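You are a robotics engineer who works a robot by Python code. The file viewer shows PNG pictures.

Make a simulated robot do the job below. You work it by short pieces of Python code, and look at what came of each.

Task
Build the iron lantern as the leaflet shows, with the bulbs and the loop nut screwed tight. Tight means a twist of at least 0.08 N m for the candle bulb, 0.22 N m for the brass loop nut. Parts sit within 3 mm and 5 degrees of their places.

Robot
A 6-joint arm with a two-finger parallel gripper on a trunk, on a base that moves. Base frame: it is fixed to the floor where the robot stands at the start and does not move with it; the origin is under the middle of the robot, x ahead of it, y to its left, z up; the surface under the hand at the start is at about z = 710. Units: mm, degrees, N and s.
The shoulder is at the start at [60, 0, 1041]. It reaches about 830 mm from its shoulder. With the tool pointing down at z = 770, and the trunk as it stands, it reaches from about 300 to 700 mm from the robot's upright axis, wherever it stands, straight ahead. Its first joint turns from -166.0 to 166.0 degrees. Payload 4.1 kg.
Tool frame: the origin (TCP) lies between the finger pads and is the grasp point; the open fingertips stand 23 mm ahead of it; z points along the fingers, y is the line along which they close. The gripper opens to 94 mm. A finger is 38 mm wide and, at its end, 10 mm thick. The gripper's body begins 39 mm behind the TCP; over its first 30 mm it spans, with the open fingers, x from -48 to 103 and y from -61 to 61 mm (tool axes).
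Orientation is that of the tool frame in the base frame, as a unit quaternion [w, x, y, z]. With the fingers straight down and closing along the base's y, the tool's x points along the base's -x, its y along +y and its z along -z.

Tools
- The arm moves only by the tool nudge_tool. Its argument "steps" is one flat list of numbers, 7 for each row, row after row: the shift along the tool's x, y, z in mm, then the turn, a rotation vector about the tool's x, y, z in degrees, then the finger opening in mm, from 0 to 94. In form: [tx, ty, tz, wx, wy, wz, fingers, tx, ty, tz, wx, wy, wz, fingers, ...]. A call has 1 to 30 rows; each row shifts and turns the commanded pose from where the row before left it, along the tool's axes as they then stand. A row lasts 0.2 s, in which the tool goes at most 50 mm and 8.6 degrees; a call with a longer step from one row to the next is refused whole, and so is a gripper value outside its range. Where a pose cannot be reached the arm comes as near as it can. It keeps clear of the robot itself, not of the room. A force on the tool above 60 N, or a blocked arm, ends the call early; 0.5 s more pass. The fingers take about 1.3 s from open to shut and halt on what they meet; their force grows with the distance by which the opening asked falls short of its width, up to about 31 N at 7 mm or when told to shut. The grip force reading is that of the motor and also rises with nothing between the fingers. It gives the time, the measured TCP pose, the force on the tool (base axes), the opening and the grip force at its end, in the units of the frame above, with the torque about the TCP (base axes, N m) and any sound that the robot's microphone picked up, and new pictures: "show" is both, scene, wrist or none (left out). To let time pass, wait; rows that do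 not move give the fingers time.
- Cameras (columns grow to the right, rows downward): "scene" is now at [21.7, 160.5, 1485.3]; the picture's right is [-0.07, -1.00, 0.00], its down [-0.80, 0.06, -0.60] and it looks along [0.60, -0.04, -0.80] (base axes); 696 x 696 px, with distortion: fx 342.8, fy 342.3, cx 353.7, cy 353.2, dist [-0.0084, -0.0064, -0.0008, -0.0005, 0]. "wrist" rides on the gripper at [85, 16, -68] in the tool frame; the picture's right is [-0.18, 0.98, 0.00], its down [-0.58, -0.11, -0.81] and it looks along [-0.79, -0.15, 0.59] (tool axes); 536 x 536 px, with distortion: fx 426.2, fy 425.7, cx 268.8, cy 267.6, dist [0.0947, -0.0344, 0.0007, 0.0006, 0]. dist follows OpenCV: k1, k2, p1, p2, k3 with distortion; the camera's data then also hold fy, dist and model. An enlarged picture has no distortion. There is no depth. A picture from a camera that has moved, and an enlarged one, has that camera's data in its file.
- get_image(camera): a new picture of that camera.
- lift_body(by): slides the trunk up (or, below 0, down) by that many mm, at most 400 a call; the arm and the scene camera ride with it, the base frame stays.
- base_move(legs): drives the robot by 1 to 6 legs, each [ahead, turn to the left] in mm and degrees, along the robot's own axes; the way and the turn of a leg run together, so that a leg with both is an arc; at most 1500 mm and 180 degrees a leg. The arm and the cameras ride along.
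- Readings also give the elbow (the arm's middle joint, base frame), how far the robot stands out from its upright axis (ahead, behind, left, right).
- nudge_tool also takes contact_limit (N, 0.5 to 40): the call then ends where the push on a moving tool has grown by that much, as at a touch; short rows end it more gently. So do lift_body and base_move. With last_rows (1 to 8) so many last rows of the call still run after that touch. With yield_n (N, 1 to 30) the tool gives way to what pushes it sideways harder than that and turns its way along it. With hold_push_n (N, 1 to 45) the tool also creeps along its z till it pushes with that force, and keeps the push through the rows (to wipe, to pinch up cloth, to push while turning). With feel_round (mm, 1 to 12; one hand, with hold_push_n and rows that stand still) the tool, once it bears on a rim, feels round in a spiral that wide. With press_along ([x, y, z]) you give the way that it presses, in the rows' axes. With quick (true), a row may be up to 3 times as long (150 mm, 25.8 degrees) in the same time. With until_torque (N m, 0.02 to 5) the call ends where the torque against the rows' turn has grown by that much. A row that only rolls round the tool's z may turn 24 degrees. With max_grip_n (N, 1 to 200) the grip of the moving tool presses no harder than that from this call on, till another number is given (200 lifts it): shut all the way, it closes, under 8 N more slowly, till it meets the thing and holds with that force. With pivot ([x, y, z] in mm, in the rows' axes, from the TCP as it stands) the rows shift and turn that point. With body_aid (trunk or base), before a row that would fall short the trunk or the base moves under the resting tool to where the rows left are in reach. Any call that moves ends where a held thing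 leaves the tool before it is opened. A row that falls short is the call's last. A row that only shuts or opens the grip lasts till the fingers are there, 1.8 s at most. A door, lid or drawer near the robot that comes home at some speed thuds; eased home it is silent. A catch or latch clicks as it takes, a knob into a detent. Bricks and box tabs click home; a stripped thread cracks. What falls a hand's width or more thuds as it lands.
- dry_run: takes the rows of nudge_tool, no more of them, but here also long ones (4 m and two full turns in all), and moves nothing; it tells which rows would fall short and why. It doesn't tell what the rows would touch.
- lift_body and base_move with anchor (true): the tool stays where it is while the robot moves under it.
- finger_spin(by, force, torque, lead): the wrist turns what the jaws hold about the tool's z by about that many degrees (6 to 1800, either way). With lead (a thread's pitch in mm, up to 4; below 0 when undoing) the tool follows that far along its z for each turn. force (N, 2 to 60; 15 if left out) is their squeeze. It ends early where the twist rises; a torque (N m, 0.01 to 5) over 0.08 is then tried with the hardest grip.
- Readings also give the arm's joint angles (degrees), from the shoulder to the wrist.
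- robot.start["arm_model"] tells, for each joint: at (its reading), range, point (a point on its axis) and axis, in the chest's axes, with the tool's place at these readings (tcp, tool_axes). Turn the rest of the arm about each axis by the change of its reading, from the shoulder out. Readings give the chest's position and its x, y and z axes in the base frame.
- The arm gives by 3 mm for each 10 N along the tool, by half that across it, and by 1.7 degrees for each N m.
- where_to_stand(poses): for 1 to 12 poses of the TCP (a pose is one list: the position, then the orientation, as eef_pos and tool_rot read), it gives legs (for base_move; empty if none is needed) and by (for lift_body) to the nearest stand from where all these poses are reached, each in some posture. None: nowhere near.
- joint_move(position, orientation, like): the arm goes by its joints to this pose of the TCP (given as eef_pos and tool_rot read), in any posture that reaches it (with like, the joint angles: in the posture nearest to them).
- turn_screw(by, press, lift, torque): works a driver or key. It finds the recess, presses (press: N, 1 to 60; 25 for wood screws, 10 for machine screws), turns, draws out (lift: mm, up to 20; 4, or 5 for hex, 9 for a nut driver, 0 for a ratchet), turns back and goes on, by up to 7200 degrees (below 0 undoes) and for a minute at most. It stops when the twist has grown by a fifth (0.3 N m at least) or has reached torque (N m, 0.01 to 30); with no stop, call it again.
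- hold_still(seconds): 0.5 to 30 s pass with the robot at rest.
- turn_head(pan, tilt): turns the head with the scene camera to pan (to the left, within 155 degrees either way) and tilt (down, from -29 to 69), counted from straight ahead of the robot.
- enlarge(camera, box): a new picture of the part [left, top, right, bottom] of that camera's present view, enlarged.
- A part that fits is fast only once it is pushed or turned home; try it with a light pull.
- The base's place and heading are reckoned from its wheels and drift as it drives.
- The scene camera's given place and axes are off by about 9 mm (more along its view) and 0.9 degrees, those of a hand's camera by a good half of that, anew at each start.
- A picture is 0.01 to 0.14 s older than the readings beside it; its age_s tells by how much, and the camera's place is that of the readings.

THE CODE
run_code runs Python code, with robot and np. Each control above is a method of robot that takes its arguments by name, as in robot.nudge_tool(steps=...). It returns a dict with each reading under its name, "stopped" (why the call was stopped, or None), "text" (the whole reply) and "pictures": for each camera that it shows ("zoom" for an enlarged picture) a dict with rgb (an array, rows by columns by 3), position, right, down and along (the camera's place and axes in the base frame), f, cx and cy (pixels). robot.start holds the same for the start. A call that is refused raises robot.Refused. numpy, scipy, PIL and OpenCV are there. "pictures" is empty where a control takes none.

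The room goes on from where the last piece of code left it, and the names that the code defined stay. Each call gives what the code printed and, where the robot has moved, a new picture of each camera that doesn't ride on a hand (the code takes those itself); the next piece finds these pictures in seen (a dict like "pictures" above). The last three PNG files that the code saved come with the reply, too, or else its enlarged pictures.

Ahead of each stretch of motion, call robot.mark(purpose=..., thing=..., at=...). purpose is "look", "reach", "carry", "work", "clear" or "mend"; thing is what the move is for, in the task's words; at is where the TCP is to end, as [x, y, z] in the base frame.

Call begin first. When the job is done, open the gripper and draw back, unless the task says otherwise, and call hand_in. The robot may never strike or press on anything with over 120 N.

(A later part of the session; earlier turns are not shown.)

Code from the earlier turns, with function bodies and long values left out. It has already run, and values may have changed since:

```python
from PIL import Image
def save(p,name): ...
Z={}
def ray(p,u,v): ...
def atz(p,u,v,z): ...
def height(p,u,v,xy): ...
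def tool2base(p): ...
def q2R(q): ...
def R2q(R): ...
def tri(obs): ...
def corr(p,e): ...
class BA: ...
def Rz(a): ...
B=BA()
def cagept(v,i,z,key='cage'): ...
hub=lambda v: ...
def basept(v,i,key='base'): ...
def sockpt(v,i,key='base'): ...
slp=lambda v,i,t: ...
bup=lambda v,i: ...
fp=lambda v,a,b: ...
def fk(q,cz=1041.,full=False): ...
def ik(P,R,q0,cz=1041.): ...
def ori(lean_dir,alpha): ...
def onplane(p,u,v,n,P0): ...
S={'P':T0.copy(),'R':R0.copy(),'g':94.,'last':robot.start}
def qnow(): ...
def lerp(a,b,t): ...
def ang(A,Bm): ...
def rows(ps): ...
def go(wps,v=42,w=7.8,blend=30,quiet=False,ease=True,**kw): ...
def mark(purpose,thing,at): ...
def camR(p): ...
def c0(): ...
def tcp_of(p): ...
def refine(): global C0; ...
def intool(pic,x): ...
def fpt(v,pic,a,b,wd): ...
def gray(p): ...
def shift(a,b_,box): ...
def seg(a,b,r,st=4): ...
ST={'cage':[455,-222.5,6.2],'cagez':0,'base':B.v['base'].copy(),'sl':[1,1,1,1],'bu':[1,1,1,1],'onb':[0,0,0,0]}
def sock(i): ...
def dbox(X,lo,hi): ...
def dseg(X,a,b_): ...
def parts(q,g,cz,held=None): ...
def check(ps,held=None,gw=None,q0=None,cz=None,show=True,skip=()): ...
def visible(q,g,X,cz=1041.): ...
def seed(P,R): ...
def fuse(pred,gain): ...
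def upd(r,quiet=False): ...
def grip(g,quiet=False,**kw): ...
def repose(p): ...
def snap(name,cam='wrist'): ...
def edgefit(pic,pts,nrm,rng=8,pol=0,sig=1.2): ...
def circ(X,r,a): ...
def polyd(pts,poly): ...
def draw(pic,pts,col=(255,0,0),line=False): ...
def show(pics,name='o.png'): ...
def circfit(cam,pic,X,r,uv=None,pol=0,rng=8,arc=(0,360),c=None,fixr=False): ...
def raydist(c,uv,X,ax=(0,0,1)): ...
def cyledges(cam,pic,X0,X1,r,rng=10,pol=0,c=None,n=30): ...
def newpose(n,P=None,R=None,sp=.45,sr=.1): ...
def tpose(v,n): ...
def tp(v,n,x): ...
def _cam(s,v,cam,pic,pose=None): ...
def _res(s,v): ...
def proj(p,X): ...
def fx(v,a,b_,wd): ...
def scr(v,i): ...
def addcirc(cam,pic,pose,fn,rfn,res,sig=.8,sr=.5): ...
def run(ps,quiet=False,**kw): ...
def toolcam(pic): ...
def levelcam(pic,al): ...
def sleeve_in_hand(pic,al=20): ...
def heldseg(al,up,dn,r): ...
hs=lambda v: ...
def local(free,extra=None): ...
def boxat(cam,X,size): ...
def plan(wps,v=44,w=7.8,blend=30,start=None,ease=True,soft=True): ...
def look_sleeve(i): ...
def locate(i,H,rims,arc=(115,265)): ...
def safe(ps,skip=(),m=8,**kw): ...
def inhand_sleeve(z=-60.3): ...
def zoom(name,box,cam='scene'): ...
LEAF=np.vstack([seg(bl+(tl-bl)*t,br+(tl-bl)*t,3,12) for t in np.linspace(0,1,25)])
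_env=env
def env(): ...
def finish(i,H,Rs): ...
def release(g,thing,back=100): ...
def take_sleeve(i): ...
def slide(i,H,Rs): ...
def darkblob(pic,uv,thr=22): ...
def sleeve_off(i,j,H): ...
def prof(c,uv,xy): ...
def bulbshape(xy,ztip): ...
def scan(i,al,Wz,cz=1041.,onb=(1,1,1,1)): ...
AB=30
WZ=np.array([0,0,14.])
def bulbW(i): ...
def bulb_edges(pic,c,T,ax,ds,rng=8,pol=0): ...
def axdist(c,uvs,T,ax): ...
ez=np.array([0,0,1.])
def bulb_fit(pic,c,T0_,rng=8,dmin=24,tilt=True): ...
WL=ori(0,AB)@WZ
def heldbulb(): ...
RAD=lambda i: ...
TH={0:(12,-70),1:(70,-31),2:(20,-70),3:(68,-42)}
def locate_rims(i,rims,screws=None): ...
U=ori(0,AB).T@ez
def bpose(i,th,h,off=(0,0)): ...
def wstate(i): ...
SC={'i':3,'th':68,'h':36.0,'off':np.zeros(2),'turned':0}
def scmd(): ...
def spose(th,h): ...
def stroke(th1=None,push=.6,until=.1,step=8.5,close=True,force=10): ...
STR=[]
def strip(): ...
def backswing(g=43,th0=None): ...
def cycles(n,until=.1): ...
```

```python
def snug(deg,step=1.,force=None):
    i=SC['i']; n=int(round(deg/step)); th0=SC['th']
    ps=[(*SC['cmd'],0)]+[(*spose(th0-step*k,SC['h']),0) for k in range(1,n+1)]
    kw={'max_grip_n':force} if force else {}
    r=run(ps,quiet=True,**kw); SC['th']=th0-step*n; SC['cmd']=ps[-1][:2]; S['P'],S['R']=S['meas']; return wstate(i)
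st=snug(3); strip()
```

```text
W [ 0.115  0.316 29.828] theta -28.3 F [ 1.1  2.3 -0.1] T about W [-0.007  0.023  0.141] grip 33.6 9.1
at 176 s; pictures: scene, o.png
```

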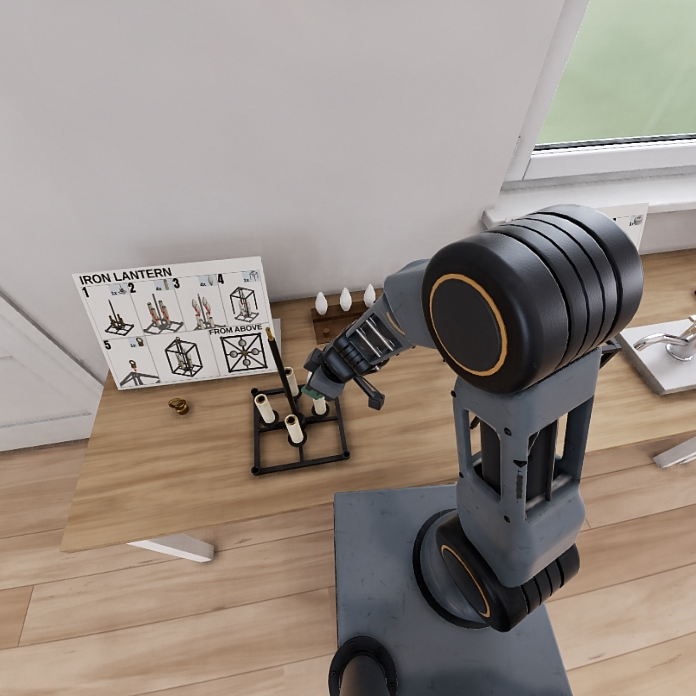

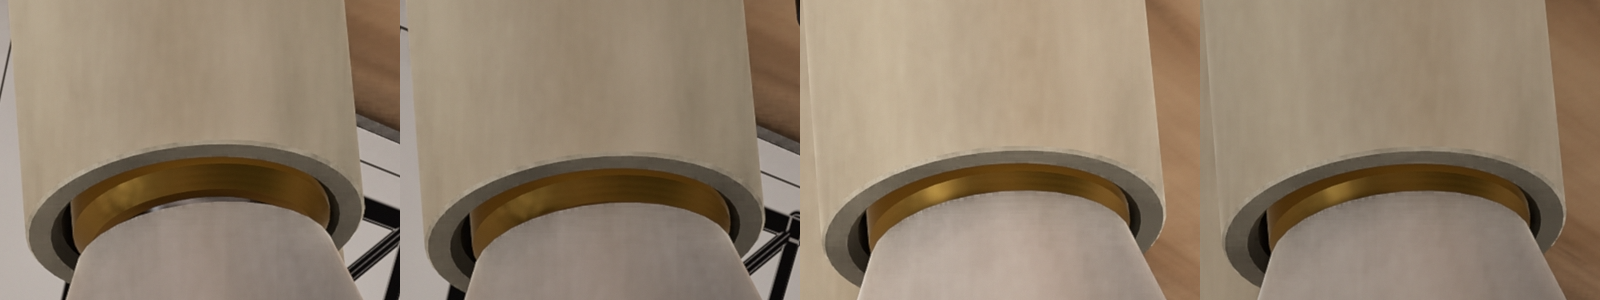

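```python
st=snug(3); r=upd(robot.hold_still(seconds=.5)); print(r['text'])
```

```text
W [-0.081  0.609 29.564] theta -31.7 F [ 1.6 -0.8  1. ] T about W [-0.017  0.052  0.203] grip 33.6 9.2
t 177.3 P [385.5, 218.5, 900.0] F [1.5, -0.9, 1.0] T [-0.01, -0.01, 0.13] w 33.6 gf 8.4 q [ -26.   17.  134.   77.   19. -111.] cz 1040.5 ['mean force: [1.16, -0.25, 0.43]']
t: 177.3
eef_pos: [385.5, 218.5, 900.0]
tool_rot: [0.222, -0.516, 0.816, 0.137]
wrist_force: [1.5, -0.9, 1.0]
mean force: [1.16, -0.25, 0.43]
ft_torque: [-0.01, -0.01, 0.13]
grip_width: 33.6
gripper_force: 8.4
joint angles: [-25.9, 16.7, 0.0, 134.3, 77.1, 18.6, -111.1]
elbow: [170.6, 54.8, 1333.3]
trunk travel left (down, up): [-471.0, 119.0]
robot x, y, heading: [3.3, -2.0, 0.2]
stands out: [431.0, 262.0, 276.0, 268.0]
chest position: [0.7, 1.1, 1040.5]
chest axes: [[1.0, -0.0002, -0.0001], [0.0002, 1.0, -0.0001], [0.0001, 0.0001, 1.0]]
head pan, tilt: [-4.2, 52.9]
at 177 s; pictures: scene
```

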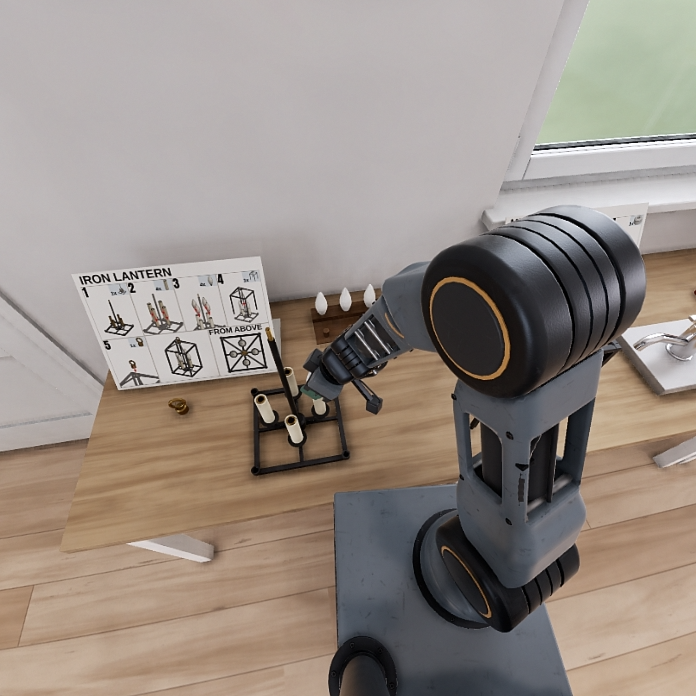

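```python
fuse((S['P'],S['R']),1)
release(44,'candle bulb',80); ST['onb'][3]=1
def env():
    E=_env(); E['leaf']=LEAF
    for i in range(4):
        if ST['onb'][i]: E['lbulb%d'%i]=bulbshape(sock(i)[:2],sock(i)[2]+86)
    return E
Rg=ori(187,AB); Pg=bulbW(2)-Rg@WZ
ps=plan([(S['P']-S['R'][:,2]*75,S['R'],46),([420,140,985],ori(225,AB),52),(Pg-Rg[:,2]*150,Rg,58),(Pg-Rg[:,2]*30+[0,0,2],Rg,58)],blend=35)
safe(ps,skip=['sock3','bu2'],m=3); check(ps[4:],skip=['bu2'])
```

```text
rows 17 ikerr 0.0 limit margin 10 maxstep [ 4.  8. 10. 11.  3. 14.] qend [-6. 66. 63.  1. 21. -2.] minJ5 16 
    [((3, 0), ('lbulb3', 'body')), ((4, 0), ('lbulb3', 'fing')), ((9, 0), ('lbulb3', 'conn')), ((14, 17), ('bu1', 'fing'))]
rows 13 ikerr 0.0 limit margin 10 maxstep [ 3.  8. 10. 10.  3. 14.] qend [-6. 66. 63.  1. 21. -2.] minJ5 16 
    [((14, 13), ('bu1', 'fing')), ((25, 0), ('lbulb3', 'fing')), ((41, 13), ('bu1', 'body')), ((58, 13), ('bu1', 'conn'))]
at 178 s; pictures: scene
```

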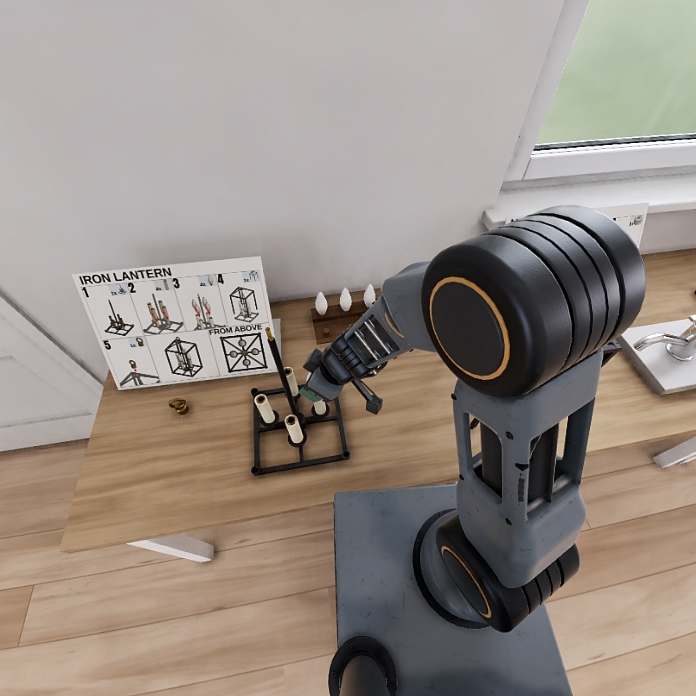

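```python
mark('reach','candle bulb',Pg); run(ps)
def look_bulb(i):
    zoom('ba',[130,20,470,360],'wrist'); c=B.cam(B.v,'wc','ba'); Wp,ax=bulb_fit('ba',c,bulbW(i)+56*ez,rng=10,dmin=2,tilt=False); print('vs model',Wp-bulbW(i)); snap('cur'); show(['cur','ba']); return Wp
Wp=look_bulb(2)
zoom('s9',[255,325,375,445]); print(shift('s7','s9',[420,280,490,350]),shift('s7','s9',[50,5,130,110])); save(Z['s9'],'z.png')
```

```text
t 181.9 P [728.8, 70.7, 797.7] F [0.1, 0.0, 0.2] T [-0.02, -0.02, -0.02] w 57.5 gf 0.0 q [-6. 66. 63.  1. 21. -2.] cz 1040.5 []
   at [729.097  71.169 797.51 ] meas err [-0.573 -3.369  1.146] [ 0.003  0.03  -0.134]
ba widest at [749.482  76.316 755.65 ] tilt [0.    0.001] med 0.05
vs model [-1.938 -0.397 -0.78 ]
(array([0.007, 0.303], dtype=float32), 0.995130717754364) (array([-0.36 ,  1.054], dtype=float32), 0.9542855024337769)
at 182 s; pictures: scene, o.png, z.png
```

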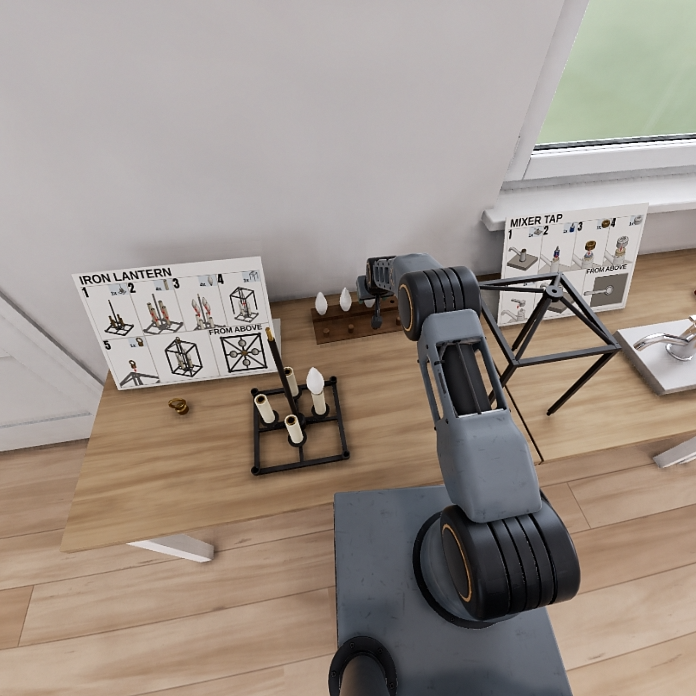

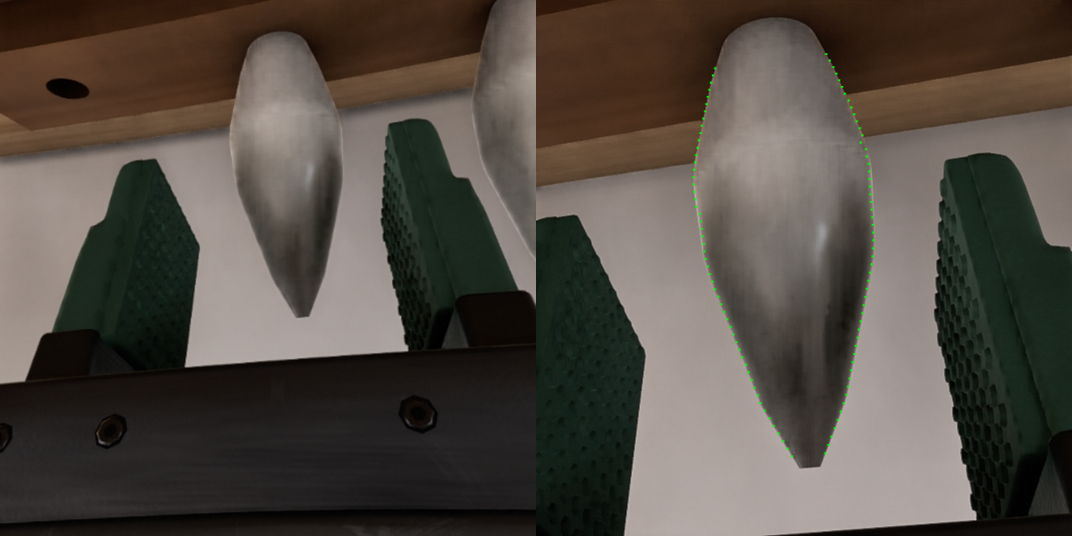

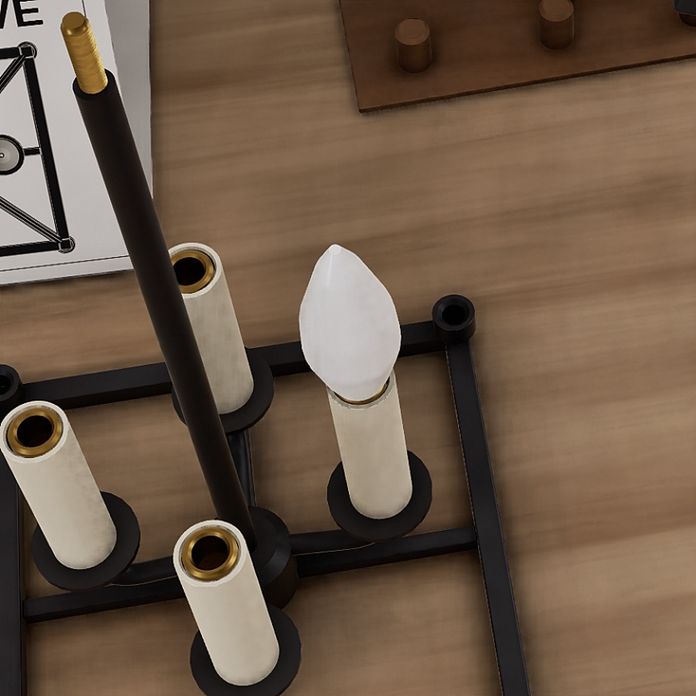

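```python
def take_bulb(i,Wp):
    Wt=bulbW(i)+(Wp-bulbW(i))*[.6,1,.6]; Pg=Wt-Rg@WZ
    go([(Pg,Rg,42)],v=16,quiet=True)
    zoom('bb',[110,20,450,360],'wrist'); Wl,_=bulb_fit('bb',levelcam('bb',AB),WL+56*ez,tilt=False); dy=-Wl[1]
    if abs(dy)>.6: Pq=S['P']+S['R'][:,1]*dy; run([(S['P'],S['R'],S['g']),(Pq,S['R'],39),(Pq,S['R'],0)],max_grip_n=15)
    else: grip(0,max_grip_n=15)
    ST['bu'][i]=0; zoom('bf1',[205,20,345,160],'wrist'); zoom('bc',[110,20,450,360],'wrist'); show(['bb','bc']); return Wl
Wl=take_bulb(2,Wp)
Pt,Rs=bpose(0,TH[0][0],54)
ps=plan([(S['P']+[0,0,60],S['R'],0),([640,180,915],ori(290,AB),0),(Pt+[30,0,22],ori(372,AB),0),(Pt,Rs,0)],blend=30,w=8.4)
safe(ps,held=heldbulb(),gw=34,skip=['sock0'])
```

```text
bb widest at [ -5.301   0.986 -11.936] tilt [0. 0.] med 0.08
t 184.3 P [743.4, 75.6, 766.7] F [0.2, 0.2, -0.1] T [0.0, 0.01, 0.03] w 33.2 gf 15.6 q [-6. 74. 54.  1. 23. -1.] cz 1040.5 []
   at [744.332  75.648 767.278] meas err [ 0.967  0.275 -0.009] [-0.039 -0.058 -0.028]
rows 28 ikerr 0.0 limit margin 6 maxstep [ 3.  4.  5.  9.  5. 16.] qend [ -34.   49.   71.    8.   89. -166.] minJ5 23 
    [((19, 0), ('bu1', 'body')), ((20, 6), ('bu1', 'held')), ((23, 4), ('bu1', 'fing')), ((30, 28), ('stem', 'fing'))]
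at 184 s; pictures: scene, o.png
```

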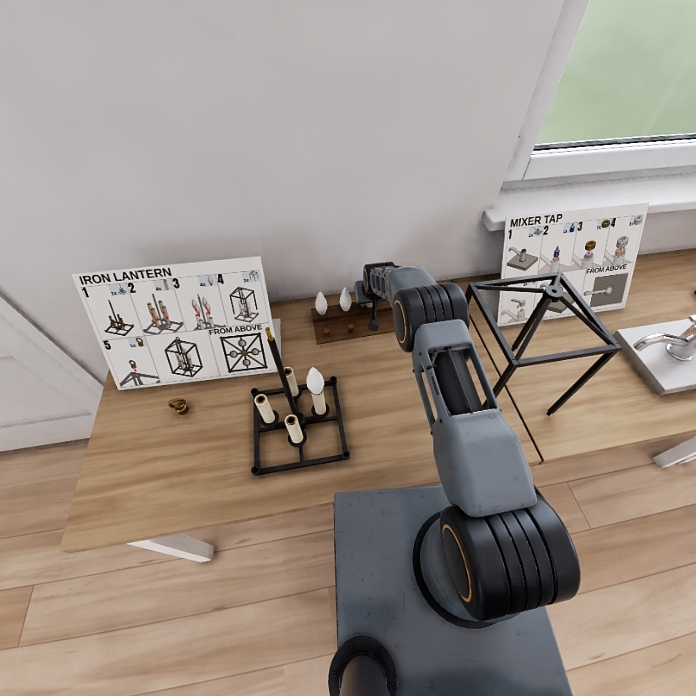

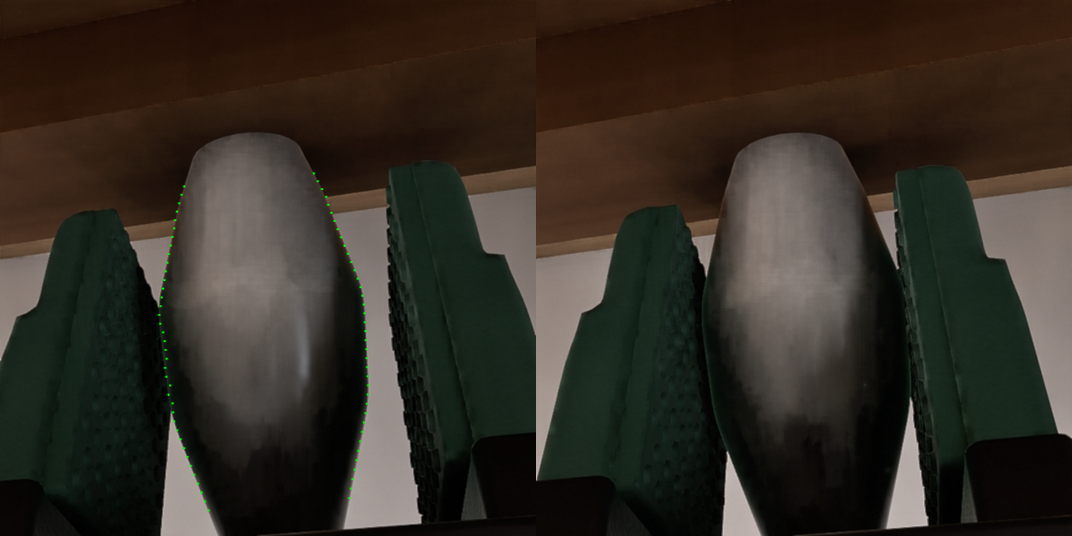

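```python
print(robot.dry_run(steps=sum(rows(ps),[]))['text'])
mark('carry','candle bulb',Pt+[0,0,-18]); run(ps)
def thread_in_hand():
    zoom('th',[220,45,315,140],'wrist'); return Z['th']
snap('cur'); thread_in_hand(); zoom('s9',boxat('scene',sock(0)+[0,0,60],70))
c=levelcam('th',AB)
for z in (-49.6,-47,-44.5): draw('th',proj(c,circ([-7,0,z],5.75,np.linspace(-1.9,1.7,16))),(255,0,0),True)
c=B.cam(B.v,'wc','cur'); draw('cur',proj(c,[sock(j) for j in range(4)]))
c=B.cam(B.v,'sc','s9'); draw('s9',np.array([proj(c,S['P']+S['R']@(np.array(scr(B.v,k))*[-1,1,1])) for k in range(4)])); show(['cur','th','s9'])
```

```text
every row is in reach
t 190.5 P [445.6, 290.9, 922.9] F [0.1, 0.9, -0.4] T [0.03, -0.05, -0.02] w 33.4 gf 15.1 q [ -34.   49.   72.    8.   88. -167.] cz 1040.5 []
   at [445.786 291.088 923.532] meas err [-1.699 -0.279 -0.507] [-0.017 -0.052  0.206]
at 191 s; pictures: scene, o.png
```

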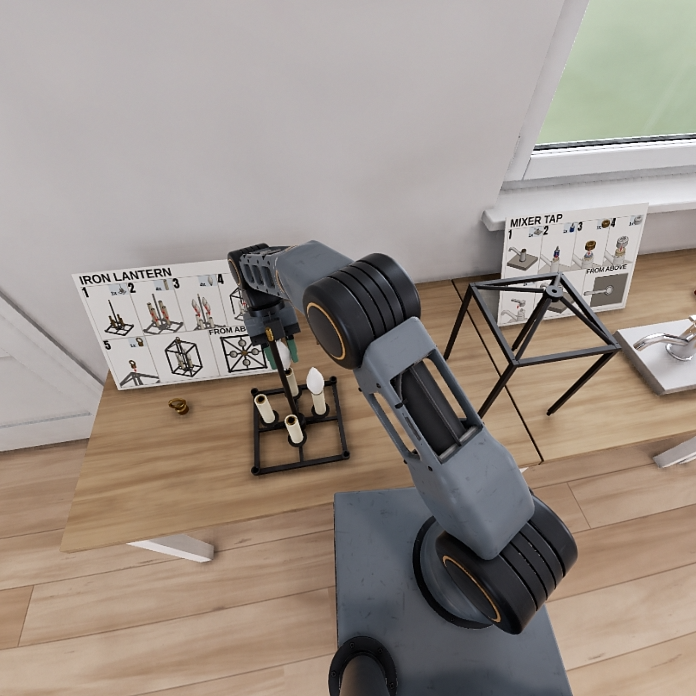

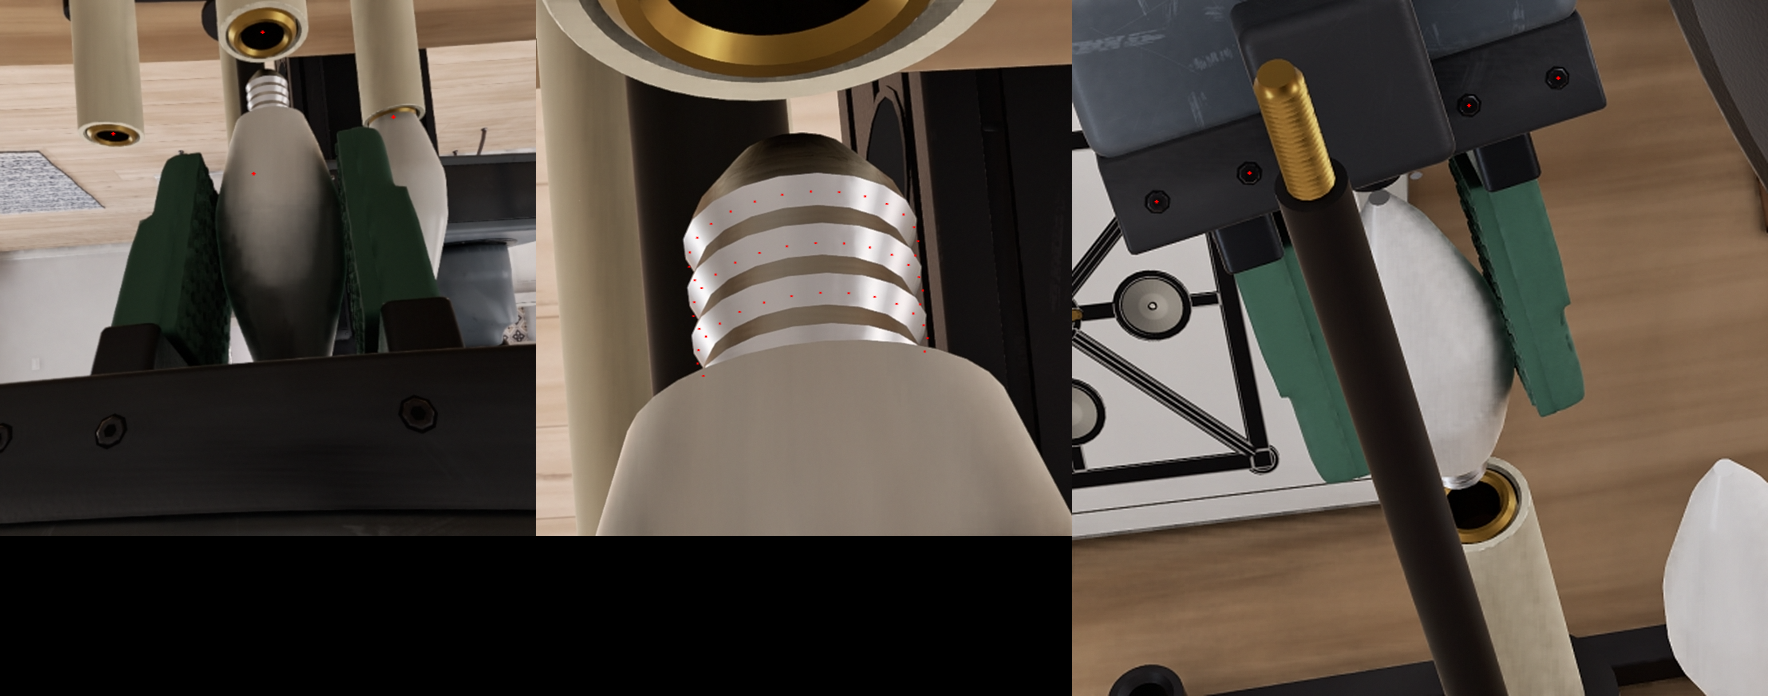

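```python
WZ0=np.array([0,0,14.])
def bpose(i,th,h,off=(0,0)):
    R=ori(RAD(i)+th,AB); return sock(i)+[off[0],off[1],h]-R@WZ,R
c=levelcam('th',AB); rr=circfit('wc','th',[-5.3,0,-49.5],5.75,pol=-1,rng=7,arc=(-70,55),c=c,fixr=True)
WZ=ori(0,AB).T@np.array([(Wl[0]+rr[0][0])/2,rr[0][1],-12.1])
n=locate_rims(0,[0,1],('s9',[(3,(85,202)),(2,(177,173)),(1,(397,105)),(0,(485,77))]))
c=B.cam(B.v,'sc','s9'); X=S['P']+S['R']@(WZ+56*U); print('tip dev',atz(c,306,197,X[2])-X)
def start_bulb(i):
    th=TH[i][0]
    ps=[(S['P'],S['R'],0)]+[(*bpose(i,th,h),0) for h in (50,46,43,41,39.5,38,36.5,35,33.5,32)]
    r=run(ps,contact_limit=4); st=wstate(i)
    SC.clear(); SC.update(i=i,th=th,h=st[0][2],hb=st[0][2],A=np.zeros(2),Bo=np.zeros(2),turned=0,dh=0); SC['cmd']=spose(th,SC['h'])
    snap('cur'); zoom('b3d',[205,20,345,160],'wrist'); show(['cur','b3d'],'z.png')
start_bulb(0)
```

```text
th circle [ -5.262  -0.118 -49.5  ] r 5.75 uv [263.922 238.013] med 0.25 60
p20r0 circle [438.031 288.554 857.339] r 6.23 uv [270.524 177.025] med 0.32 60
p20r1 circle [372.872 340.832 857.339] r 6.10 uv [266.619 280.163] med 1.02 60
cost 3.0382725982896837 18
p20 [ 0.835  0.189 -1.183 -0.03  -0.004  0.086] +- [0.16 0.1  0.15 0.07 0.09 0.08]
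W offset [ 1.078  0.35  52.408]
tip dev [-0.894 -0.021  0.   ]
t 192.9 P [445.6, 290.9, 904.9] F [0.6, -0.4, 0.4] T [-0.04, 0.02, 0.0] w 33.4 gf 15.2 q [ -34.   51.   72.    8.   86. -167.] cz 1040.5 ["stopped in row 10: the force on the tool changed by as much as was asked; the commanded pose now lies on the row's line, as far along as the tool got"]
   at [445.652 291.02  905.965] meas err [0.09  0.125 4.027] [-0.057  0.025  0.135]
  W [ 0.089  0.101 36.031] theta 12.1 F [ 0.6 -0.4  0.4] T about W [-0.034  0.025 -0.003] grip 33.4 15.2
at 193 s; pictures: scene, o.png, z.png
```

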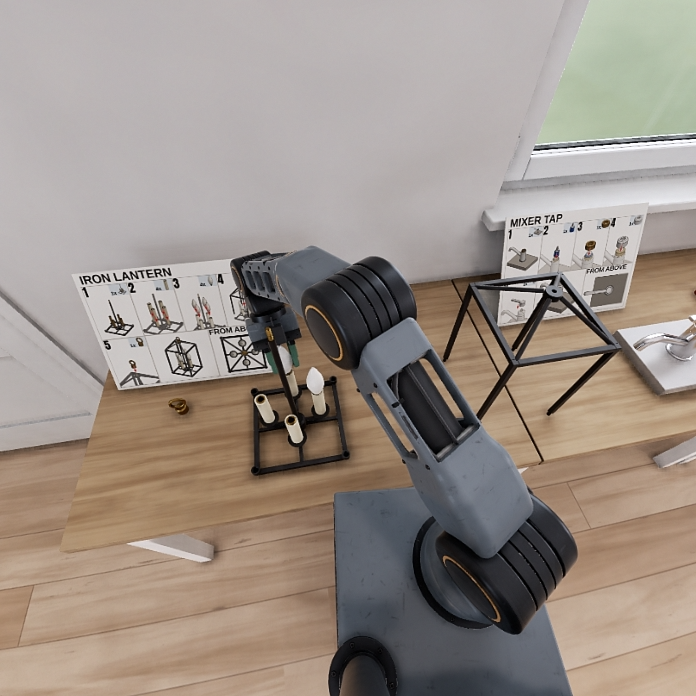

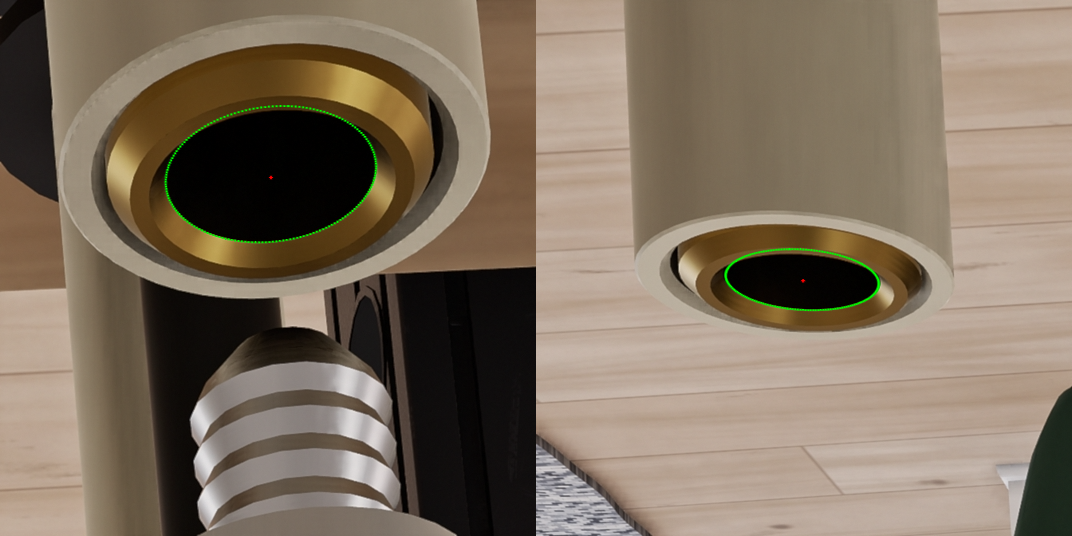

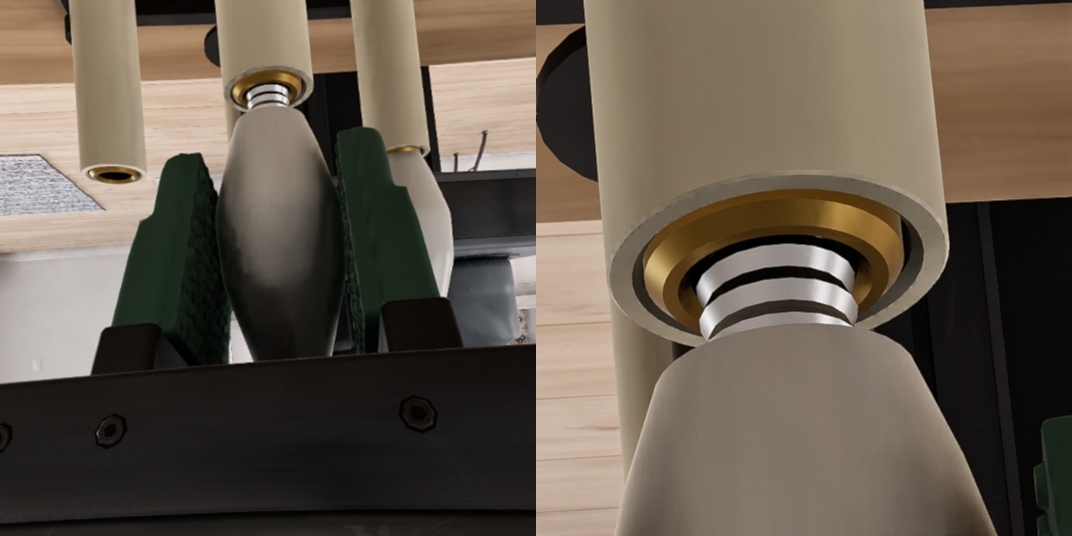

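```python
TH[0]=(14,-71)
safe([(*bpose(0,t,h),44) for h in (36,28) for t in np.linspace(14,-71,11)[::1 if h==36 else -1]],skip=['sock0'],m=7)
mark('work','candle bulb',bpose(0,-71,28)[0])
STR=[]; strip(); r,st=stroke(push=1.2,close=False); strip()
```

```text
rows 21 ikerr 0.0 limit margin 4 maxstep [1. 2. 4. 3. 5. 6.] qend [ -35.   52.   72.    7.   86. -168.] minJ5 51 
    [((10, 13), ('stem', 'fing')), ((13, 11), ('lbulb3', 'body')), ((14, 11), ('stem', 'body')), ((19, 9), ('stem', 'conn'))]
  W [-0.048 -0.498 36.256] theta -71.3 F [1.5 0.7 2. ] T about W [ 0.082 -0.036  0.029] grip 33.4 14.9
  t 195.3 turned 83 bulb h 35.45 None
at 195 s; pictures: scene, o.png
```

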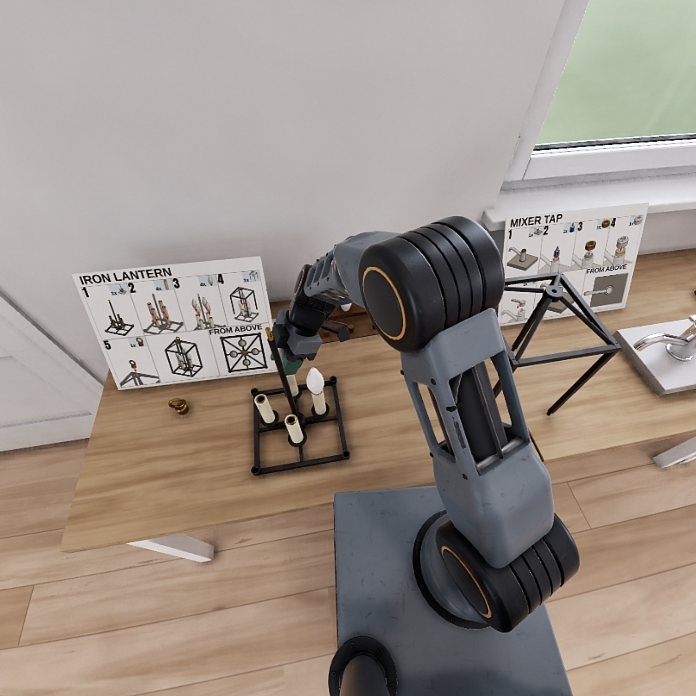

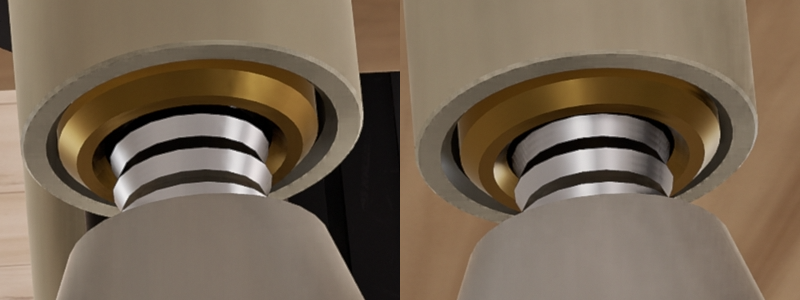

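```python
WZ=WZ0.copy()
r,st=cycles(6)
```

```text
W [-1.038 -0.217 36.836] theta 13.9 F [-0.3 -0.2  0.4] T about W [-0.037  0.004  0.019] grip 43.3 0.1
  W [-0.221  0.759 36.035] theta -71.2 F [-1.3  2.   1. ] T about W [ 0.009 -0.109  0.008] grip 33.4 8.8
  t 201.9 turned 168 bulb h 34.85 None
  W [-1.249 -0.804 35.653] theta 14.1 F [ 0.  -0.3  0.3] T about W [-0.026 -0.002 -0.012] grip 43.7 0.2
  W [-0.7   -0.213 34.905] theta -71.3 F [-1.7  0.1  1.1] T about W [-0.038 -0.034 -0.   ] grip 33.6 8.2
  t 208.7 turned 253 bulb h 34.25 None
  W [-0.625 -0.226 36.171] theta 13.9 F [ 0.3 -0.4  0.1] T about W [ 0.015  0.003 -0.023] grip 43.5 0.1
  W [-0.151  0.533 34.257] theta -71.4 F [0.  0.8 2.3] T about W [-0.024 -0.017  0.032] grip 33.6 8.8
  t 215.7 turned 338 bulb h 33.65 None
  W [-0.589 -0.176 33.115] theta 13.8 F [ 0.3  0.1 -0.2] T about W [-0.022  0.005  0.01 ] grip 42.2 0.1
  W [-0.926  0.751 33.796] theta -71.3 F [1.8 2.7 1.5] T about W [ 0.048 -0.073 -0.011] grip 33.5 9.0
  t 222.5 turned 423 bulb h 33.05 None
  W [-0.732 -0.809 33.683] theta 13.9 F [-0.7  0.6  0.1] T about W [-0.027  0.011  0.016] grip 42.4 0.1
  W [-0.484  0.461 32.347] theta -71.4 F [3.  0.4 0.7] T about W [-0.049 -0.016 -0.02 ] grip 33.6 8.7
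  t 229.4 turned 508 bulb h 32.45 None
  W [ 0.239 -0.858 33.027] theta 14.0 F [-0.9  0.4  0.6] T about W [-0.033  0.005  0.025] grip 43.3 0.1
  W [ 0.065 -0.601 32.045] theta -71.3 F [ 2.6 -0.5  1.3] T about W [0.008 0.018 0.035] grip 33.6 8.5
  t 236.3 turned 593 bulb h 31.85 None
at 236 s; pictures: scene, o.png
```

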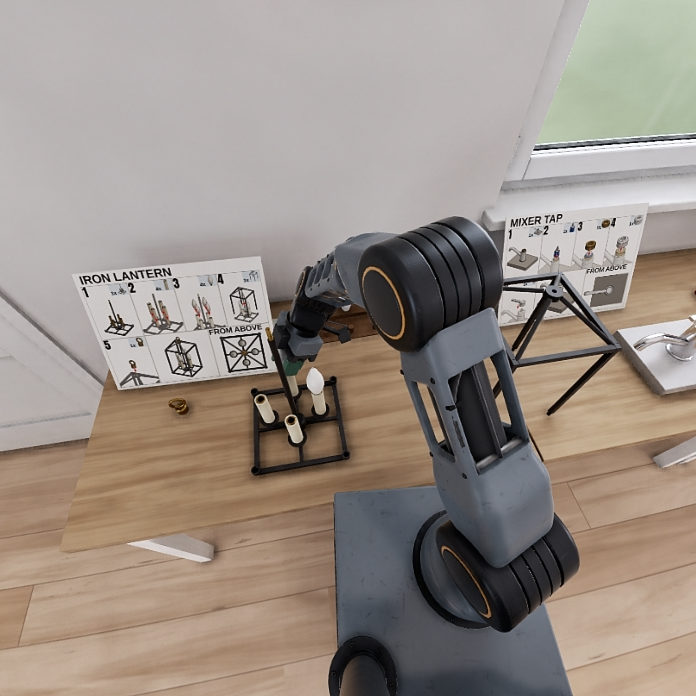

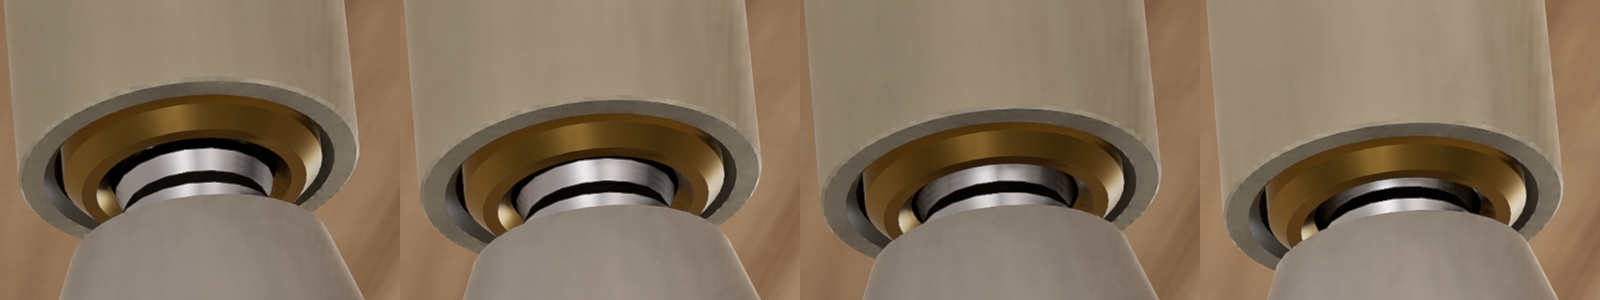

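```python
r,st=cycles(5)
def last_stroke(total=1096,fast_to=1062):
    "one stroke that slows down as the bulb nears its seat; the light grip slips at about 0.2 N m"
    i=SC['i']; need=total-SC['turned']; th0=min(TH[i][0],TH[i][1]+need+12); backswing(th0=th0)
    p=spose(th0,SC['h']); run([(*SC['cmd'],S['g']),(*p,39),(*p,0)],quiet=True,max_grip_n=10); SC['cmd']=p
    f=max(0,fast_to-SC['turned']); n=int(np.ceil(f/8.5)); a=list(np.linspace(0,f,n+1)[1:]); need=min(need,th0-TH[i][1])
    a+=list(np.linspace(f,need,int(np.ceil((need-f)/3.5))+1)[1:]); h0=SC['h']
    ps=[(*p,0)]+[(*spose(th0-x,h0-.4-2.54*x/360),0) for x in a]
    run(ps,quiet=True); SC.update(th=th0-need,h=h0-.4-2.54*need/360,turned=SC['turned']+need,hb=SC['hb']-2.54*need/360,cmd=ps[-1][:2]); S['P'],S['R']=S['meas']; st=wstate(i); strip(); return st
if not r['stopped']: st=last_stroke()
```

```text
W [ 0.915  0.015 32.574] theta 13.8 F [ 0.8  0.1 -0.2] T about W [-0.012  0.011 -0.011] grip 43.6 0.1
  W [-0.048 -0.78  31.614] theta -71.4 F [1.  0.2 0.9] T about W [ 0.072 -0.07   0.017] grip 33.6 8.6
  t 243.2 turned 678 bulb h 31.25 None
  W [ 0.372 -0.105 30.71 ] theta 14.2 F [1.  0.5 0.5] T about W [0.045 0.019 0.011] grip 42.6 0.2
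  W [ 0.363 -0.511 29.811] theta -71.2 F [ 1.1  0.4 -0.1] T about W [-0.004  0.104 -0.002] grip 33.7 9.3
  t 249.9 turned 763 bulb h 30.65 None
  W [-0.633  0.238 30.921] theta 13.9 F [-0.4 -1.1 -1. ] T about W [ 0.041 -0.008 -0.066] grip 42.6 0.0
  W [ 0.717 -0.252 31.053] theta -71.6 F [-0.3  2.4  2.9] T about W [ 0.112 -0.042 -0.005] grip 33.2 8.7
  t 257.0 turned 848 bulb h 30.05 None
  W [ 0.034 -0.517 30.395] theta 13.9 F [ 0.1  0.5 -0.2] T about W [-0.017  0.003 -0.007] grip 43.1 0.1
  W [-1.169  0.248 30.58 ] theta -71.3 F [0.9 3.  2.4] T about W [0.008 0.024 0.014] grip 33.6 8.3
  t 264.0 turned 933 bulb h 29.45 None
  W [ 0.194 -1.579 31.044] theta 14.0 F [-0.4  0.1  0.9] T about W [ 0.021 -0.021  0.002] grip 43.3 0.0
  W [-0.095 -0.438 28.939] theta -71.3 F [-1.9  0.3  1.6] T about W [0.016 0.042 0.049] grip 33.6 8.2
  t 271.4 turned 1018 bulb h 28.85 None
  W [ 1.063  0.847 28.44 ] theta 14.2 F [ 0.4  0.4 -0.4] T about W [ 0.024 -0.023 -0.038] grip 42.4 0.0
  W [-0.484 -0.044 27.833] theta -63.7 F [-0.9 -1.5  1.6] T about W [ 0.039 -0.007  0.179] grip 33.5 8.3
at 279 s; pictures: scene, o.png
```

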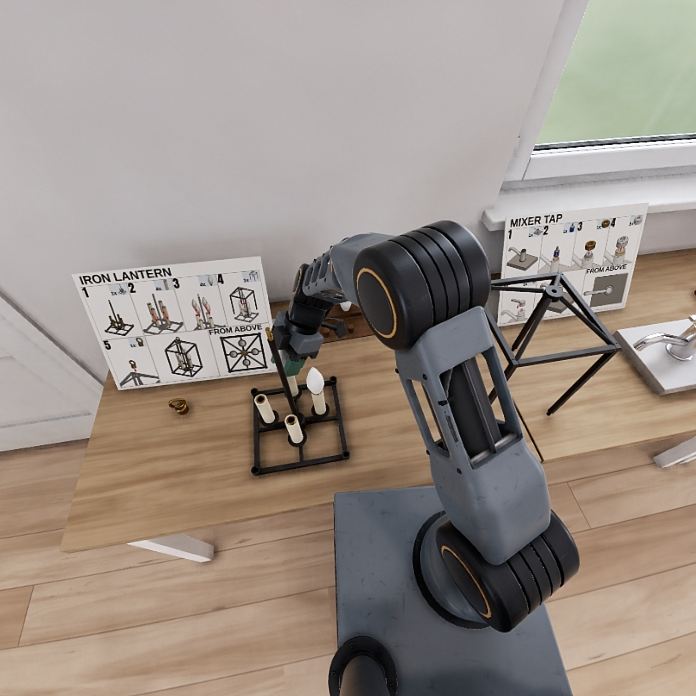

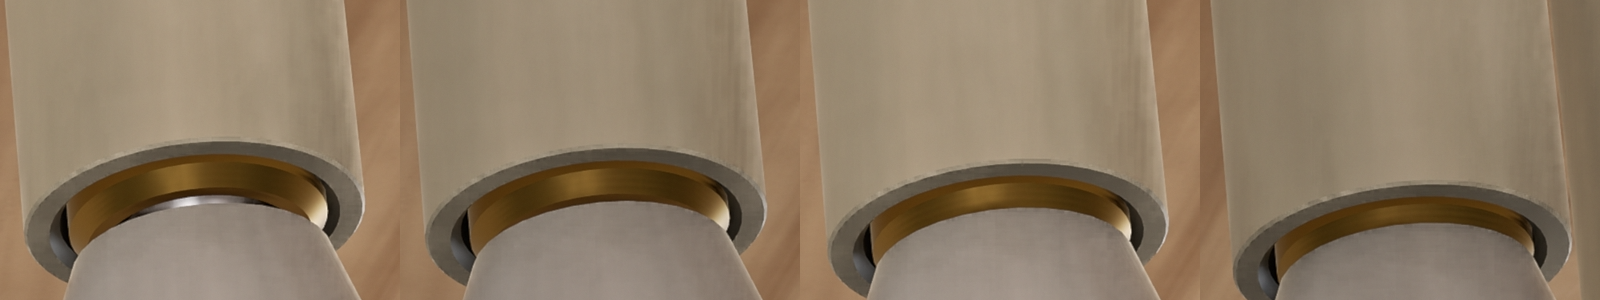

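```python
release(44,'candle bulb',80); ST['onb'][0]=1
Rg=ori(191,AB); Pg=bulbW(1)-Rg@WZ
ps=plan([(S['P']-S['R'][:,2]*80,S['R'],46),([580,170,945],ori(250,AB),54),(Pg-Rg[:,2]*130,Rg,58),(Pg-Rg[:,2]*30+[0,0,1],Rg,58)],blend=35,w=8.4)
safe(ps,skip=['sock0','bu1'],m=1); safe(ps[4:],skip=['bu1'])
mark('reach','candle bulb',Pg); run(ps)
Wp=look_bulb(1)
zoom('s9',[255,325,375,445]); print(shift('s7','s9',[420,280,490,350]),shift('s7','s9',[50,5,130,110])); save(Z['s9'],'z.png')
```

```text
rows 21 ikerr 0.0 limit margin 49 maxstep [ 3.  6.  7. 13.  5. 19.] qend [-13.  67.  62.  -2.  21.   3.] minJ5 20 
    [((1, 0), ('lbulb0', 'body')), ((5, 1), ('lbulb0', 'fing')), ((7, 0), ('lbulb0', 'conn')), ((11, 0), ('stem', 'fing'))]
rows 17 ikerr 0.0 limit margin 51 maxstep [ 2.  6.  7. 13.  5. 19.] qend [-13.  67.  62.  -2.  21.   3.] minJ5 20 
    [((15, 17), ('bu0', 'fing')), ((34, 0), ('lbulb0', 'fing')), ((42, 17), ('bu0', 'body')), ((47, 0), ('lbulb3', 'fing'))]
t 284.8 P [719.5, 144.2, 795.9] F [-0.4, 0.8, -0.5] T [-0.02, 0.0, 0.06] w 56.4 gf 0.0 q [-12.  67.  62.  -2.  22.   4.] cz 1040.5 []
   at [719.502 144.775 796.685] meas err [-0.116  0.709  1.353] [ 0.02  -0.    -0.252]
ba widest at [739.049 148.967 755.374] tilt [-0.     0.001] med 0.06
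vs model [-2.147  0.597 -1.057]
(array([-0.353,  0.083], dtype=float32), 0.9955387711524963) (array([-0.737,  0.129], dtype=float32), 0.9594060778617859)
at 285 s; pictures: scene, o.png, z.png
```

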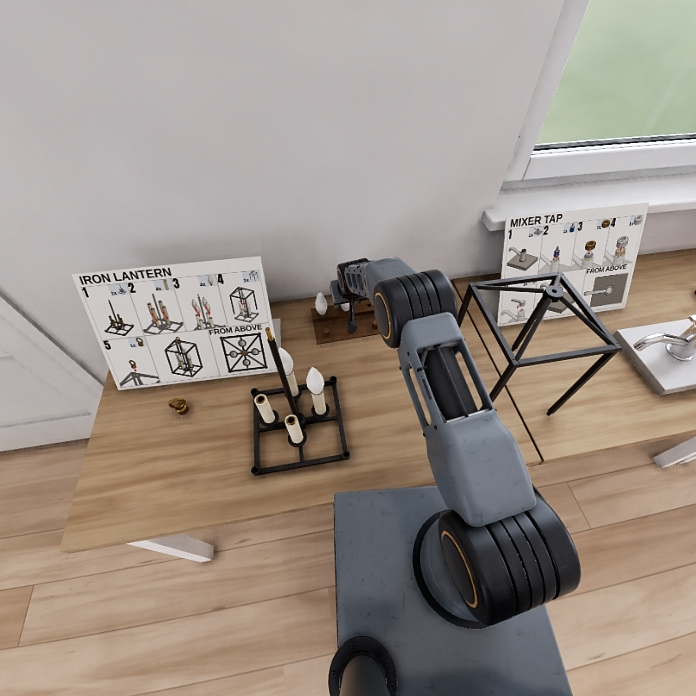

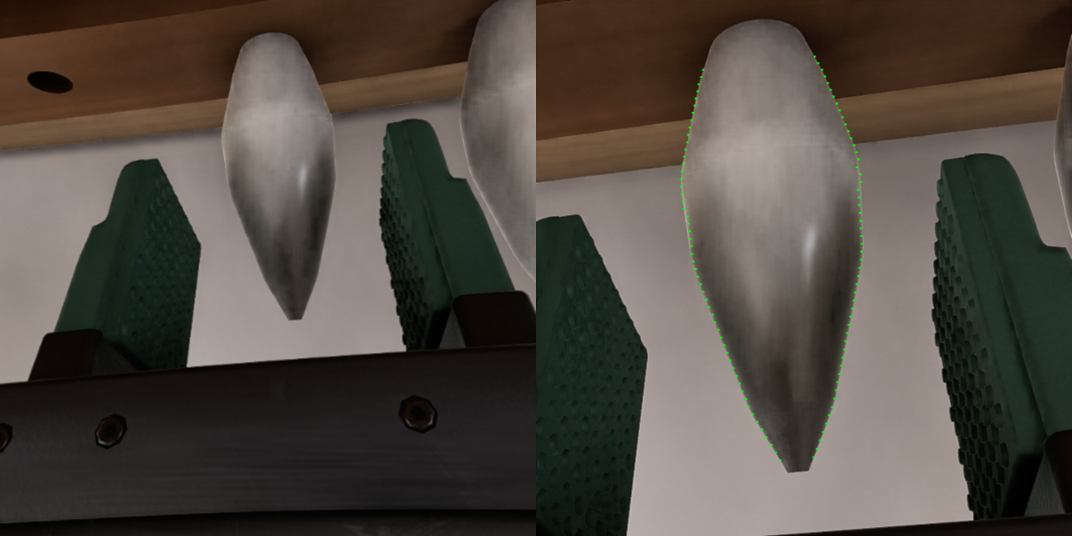

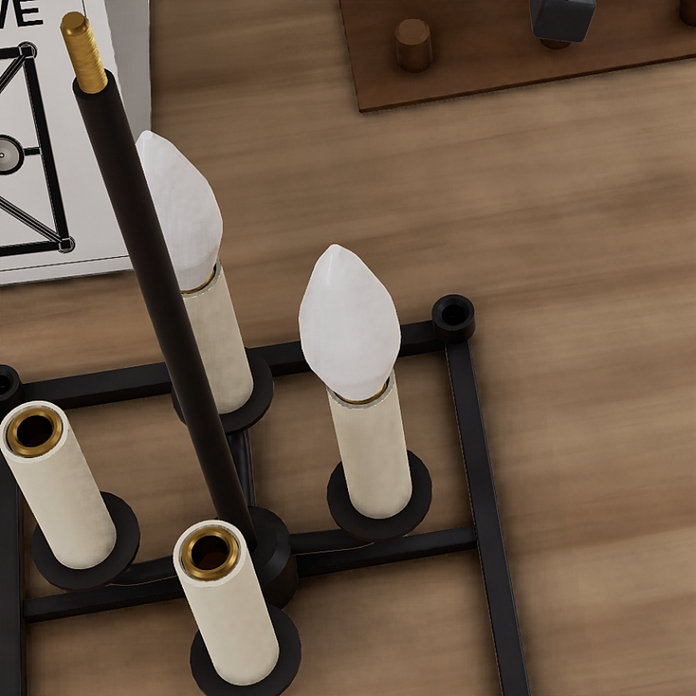

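```python
def take_bulb(i,Wp):
    Wt=bulbW(i)+(Wp-bulbW(i))*[1,1,.3]; Pg=Wt-Rg@WZ0
    go([(Pg,Rg,42)],v=16,quiet=True)
    zoom('bb',[110,20,450,360],'wrist'); Wl,_=bulb_fit('bb',levelcam('bb',AB),WL+56*ez,tilt=False); dy=-Wl[1]
    if abs(dy)>.6: Pq=S['P']+S['R'][:,1]*dy; run([(S['P'],S['R'],S['g']),(Pq,S['R'],39),(Pq,S['R'],0)],max_grip_n=15)
    else: grip(0,max_grip_n=15)
    ST['bu'][i]=0; zoom('bc',[110,20,450,360],'wrist'); show(['bb','bc']); return Wl
Wl=take_bulb(1,Wp); WZ=ori(0,AB).T@np.array([Wl[0],0,Wl[2]])
TH[1]=(70,-32)
Pt,Rs=bpose(1,TH[1][0],54)
ps=plan([(S['P']+[0,0,130],S['R'],0),([570,340,1030],ori(172,AB),0),([400,400,1010],ori(160,AB),0),(Pt+[0,12,28],Rs,0),(Pt,Rs,0)],blend=45,w=8.4)
safe(ps,held=heldbulb(),gw=34,skip=['sock1']); print(robot.dry_run(steps=sum(rows(ps),[]))['text'])
```

```text
bb widest at [ -6.473  -1.068 -13.106] tilt [0. 0.] med 0.08
t 286.9 P [732.8, 146.9, 768.8] F [0.6, -1.0, -0.4] T [-0.01, 0.02, 0.03] w 33.5 gf 11.6 q [-12.  73.  54.  -2.  23.   3.] cz 1040.5 []
   at [732.822 147.186 769.015] meas err [-0.543 -0.76   0.748] [-0.021 -0.097  0.115]
rows 20 ikerr 0.0 limit margin 36 maxstep [ 5.  6.  9.  6.  5. 11.] qend [-58.  27. 111. -45.  42. 106.] minJ5 23 
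    [((15, 20), ('stem', 'body')), ((18, 20), ('stem', 'fing')), ((20, 20), ('stem', 'conn')), ((21, 0), ('bu0', 'body'))]
every row is in reach
at 287 s; pictures: scene, o.png
```

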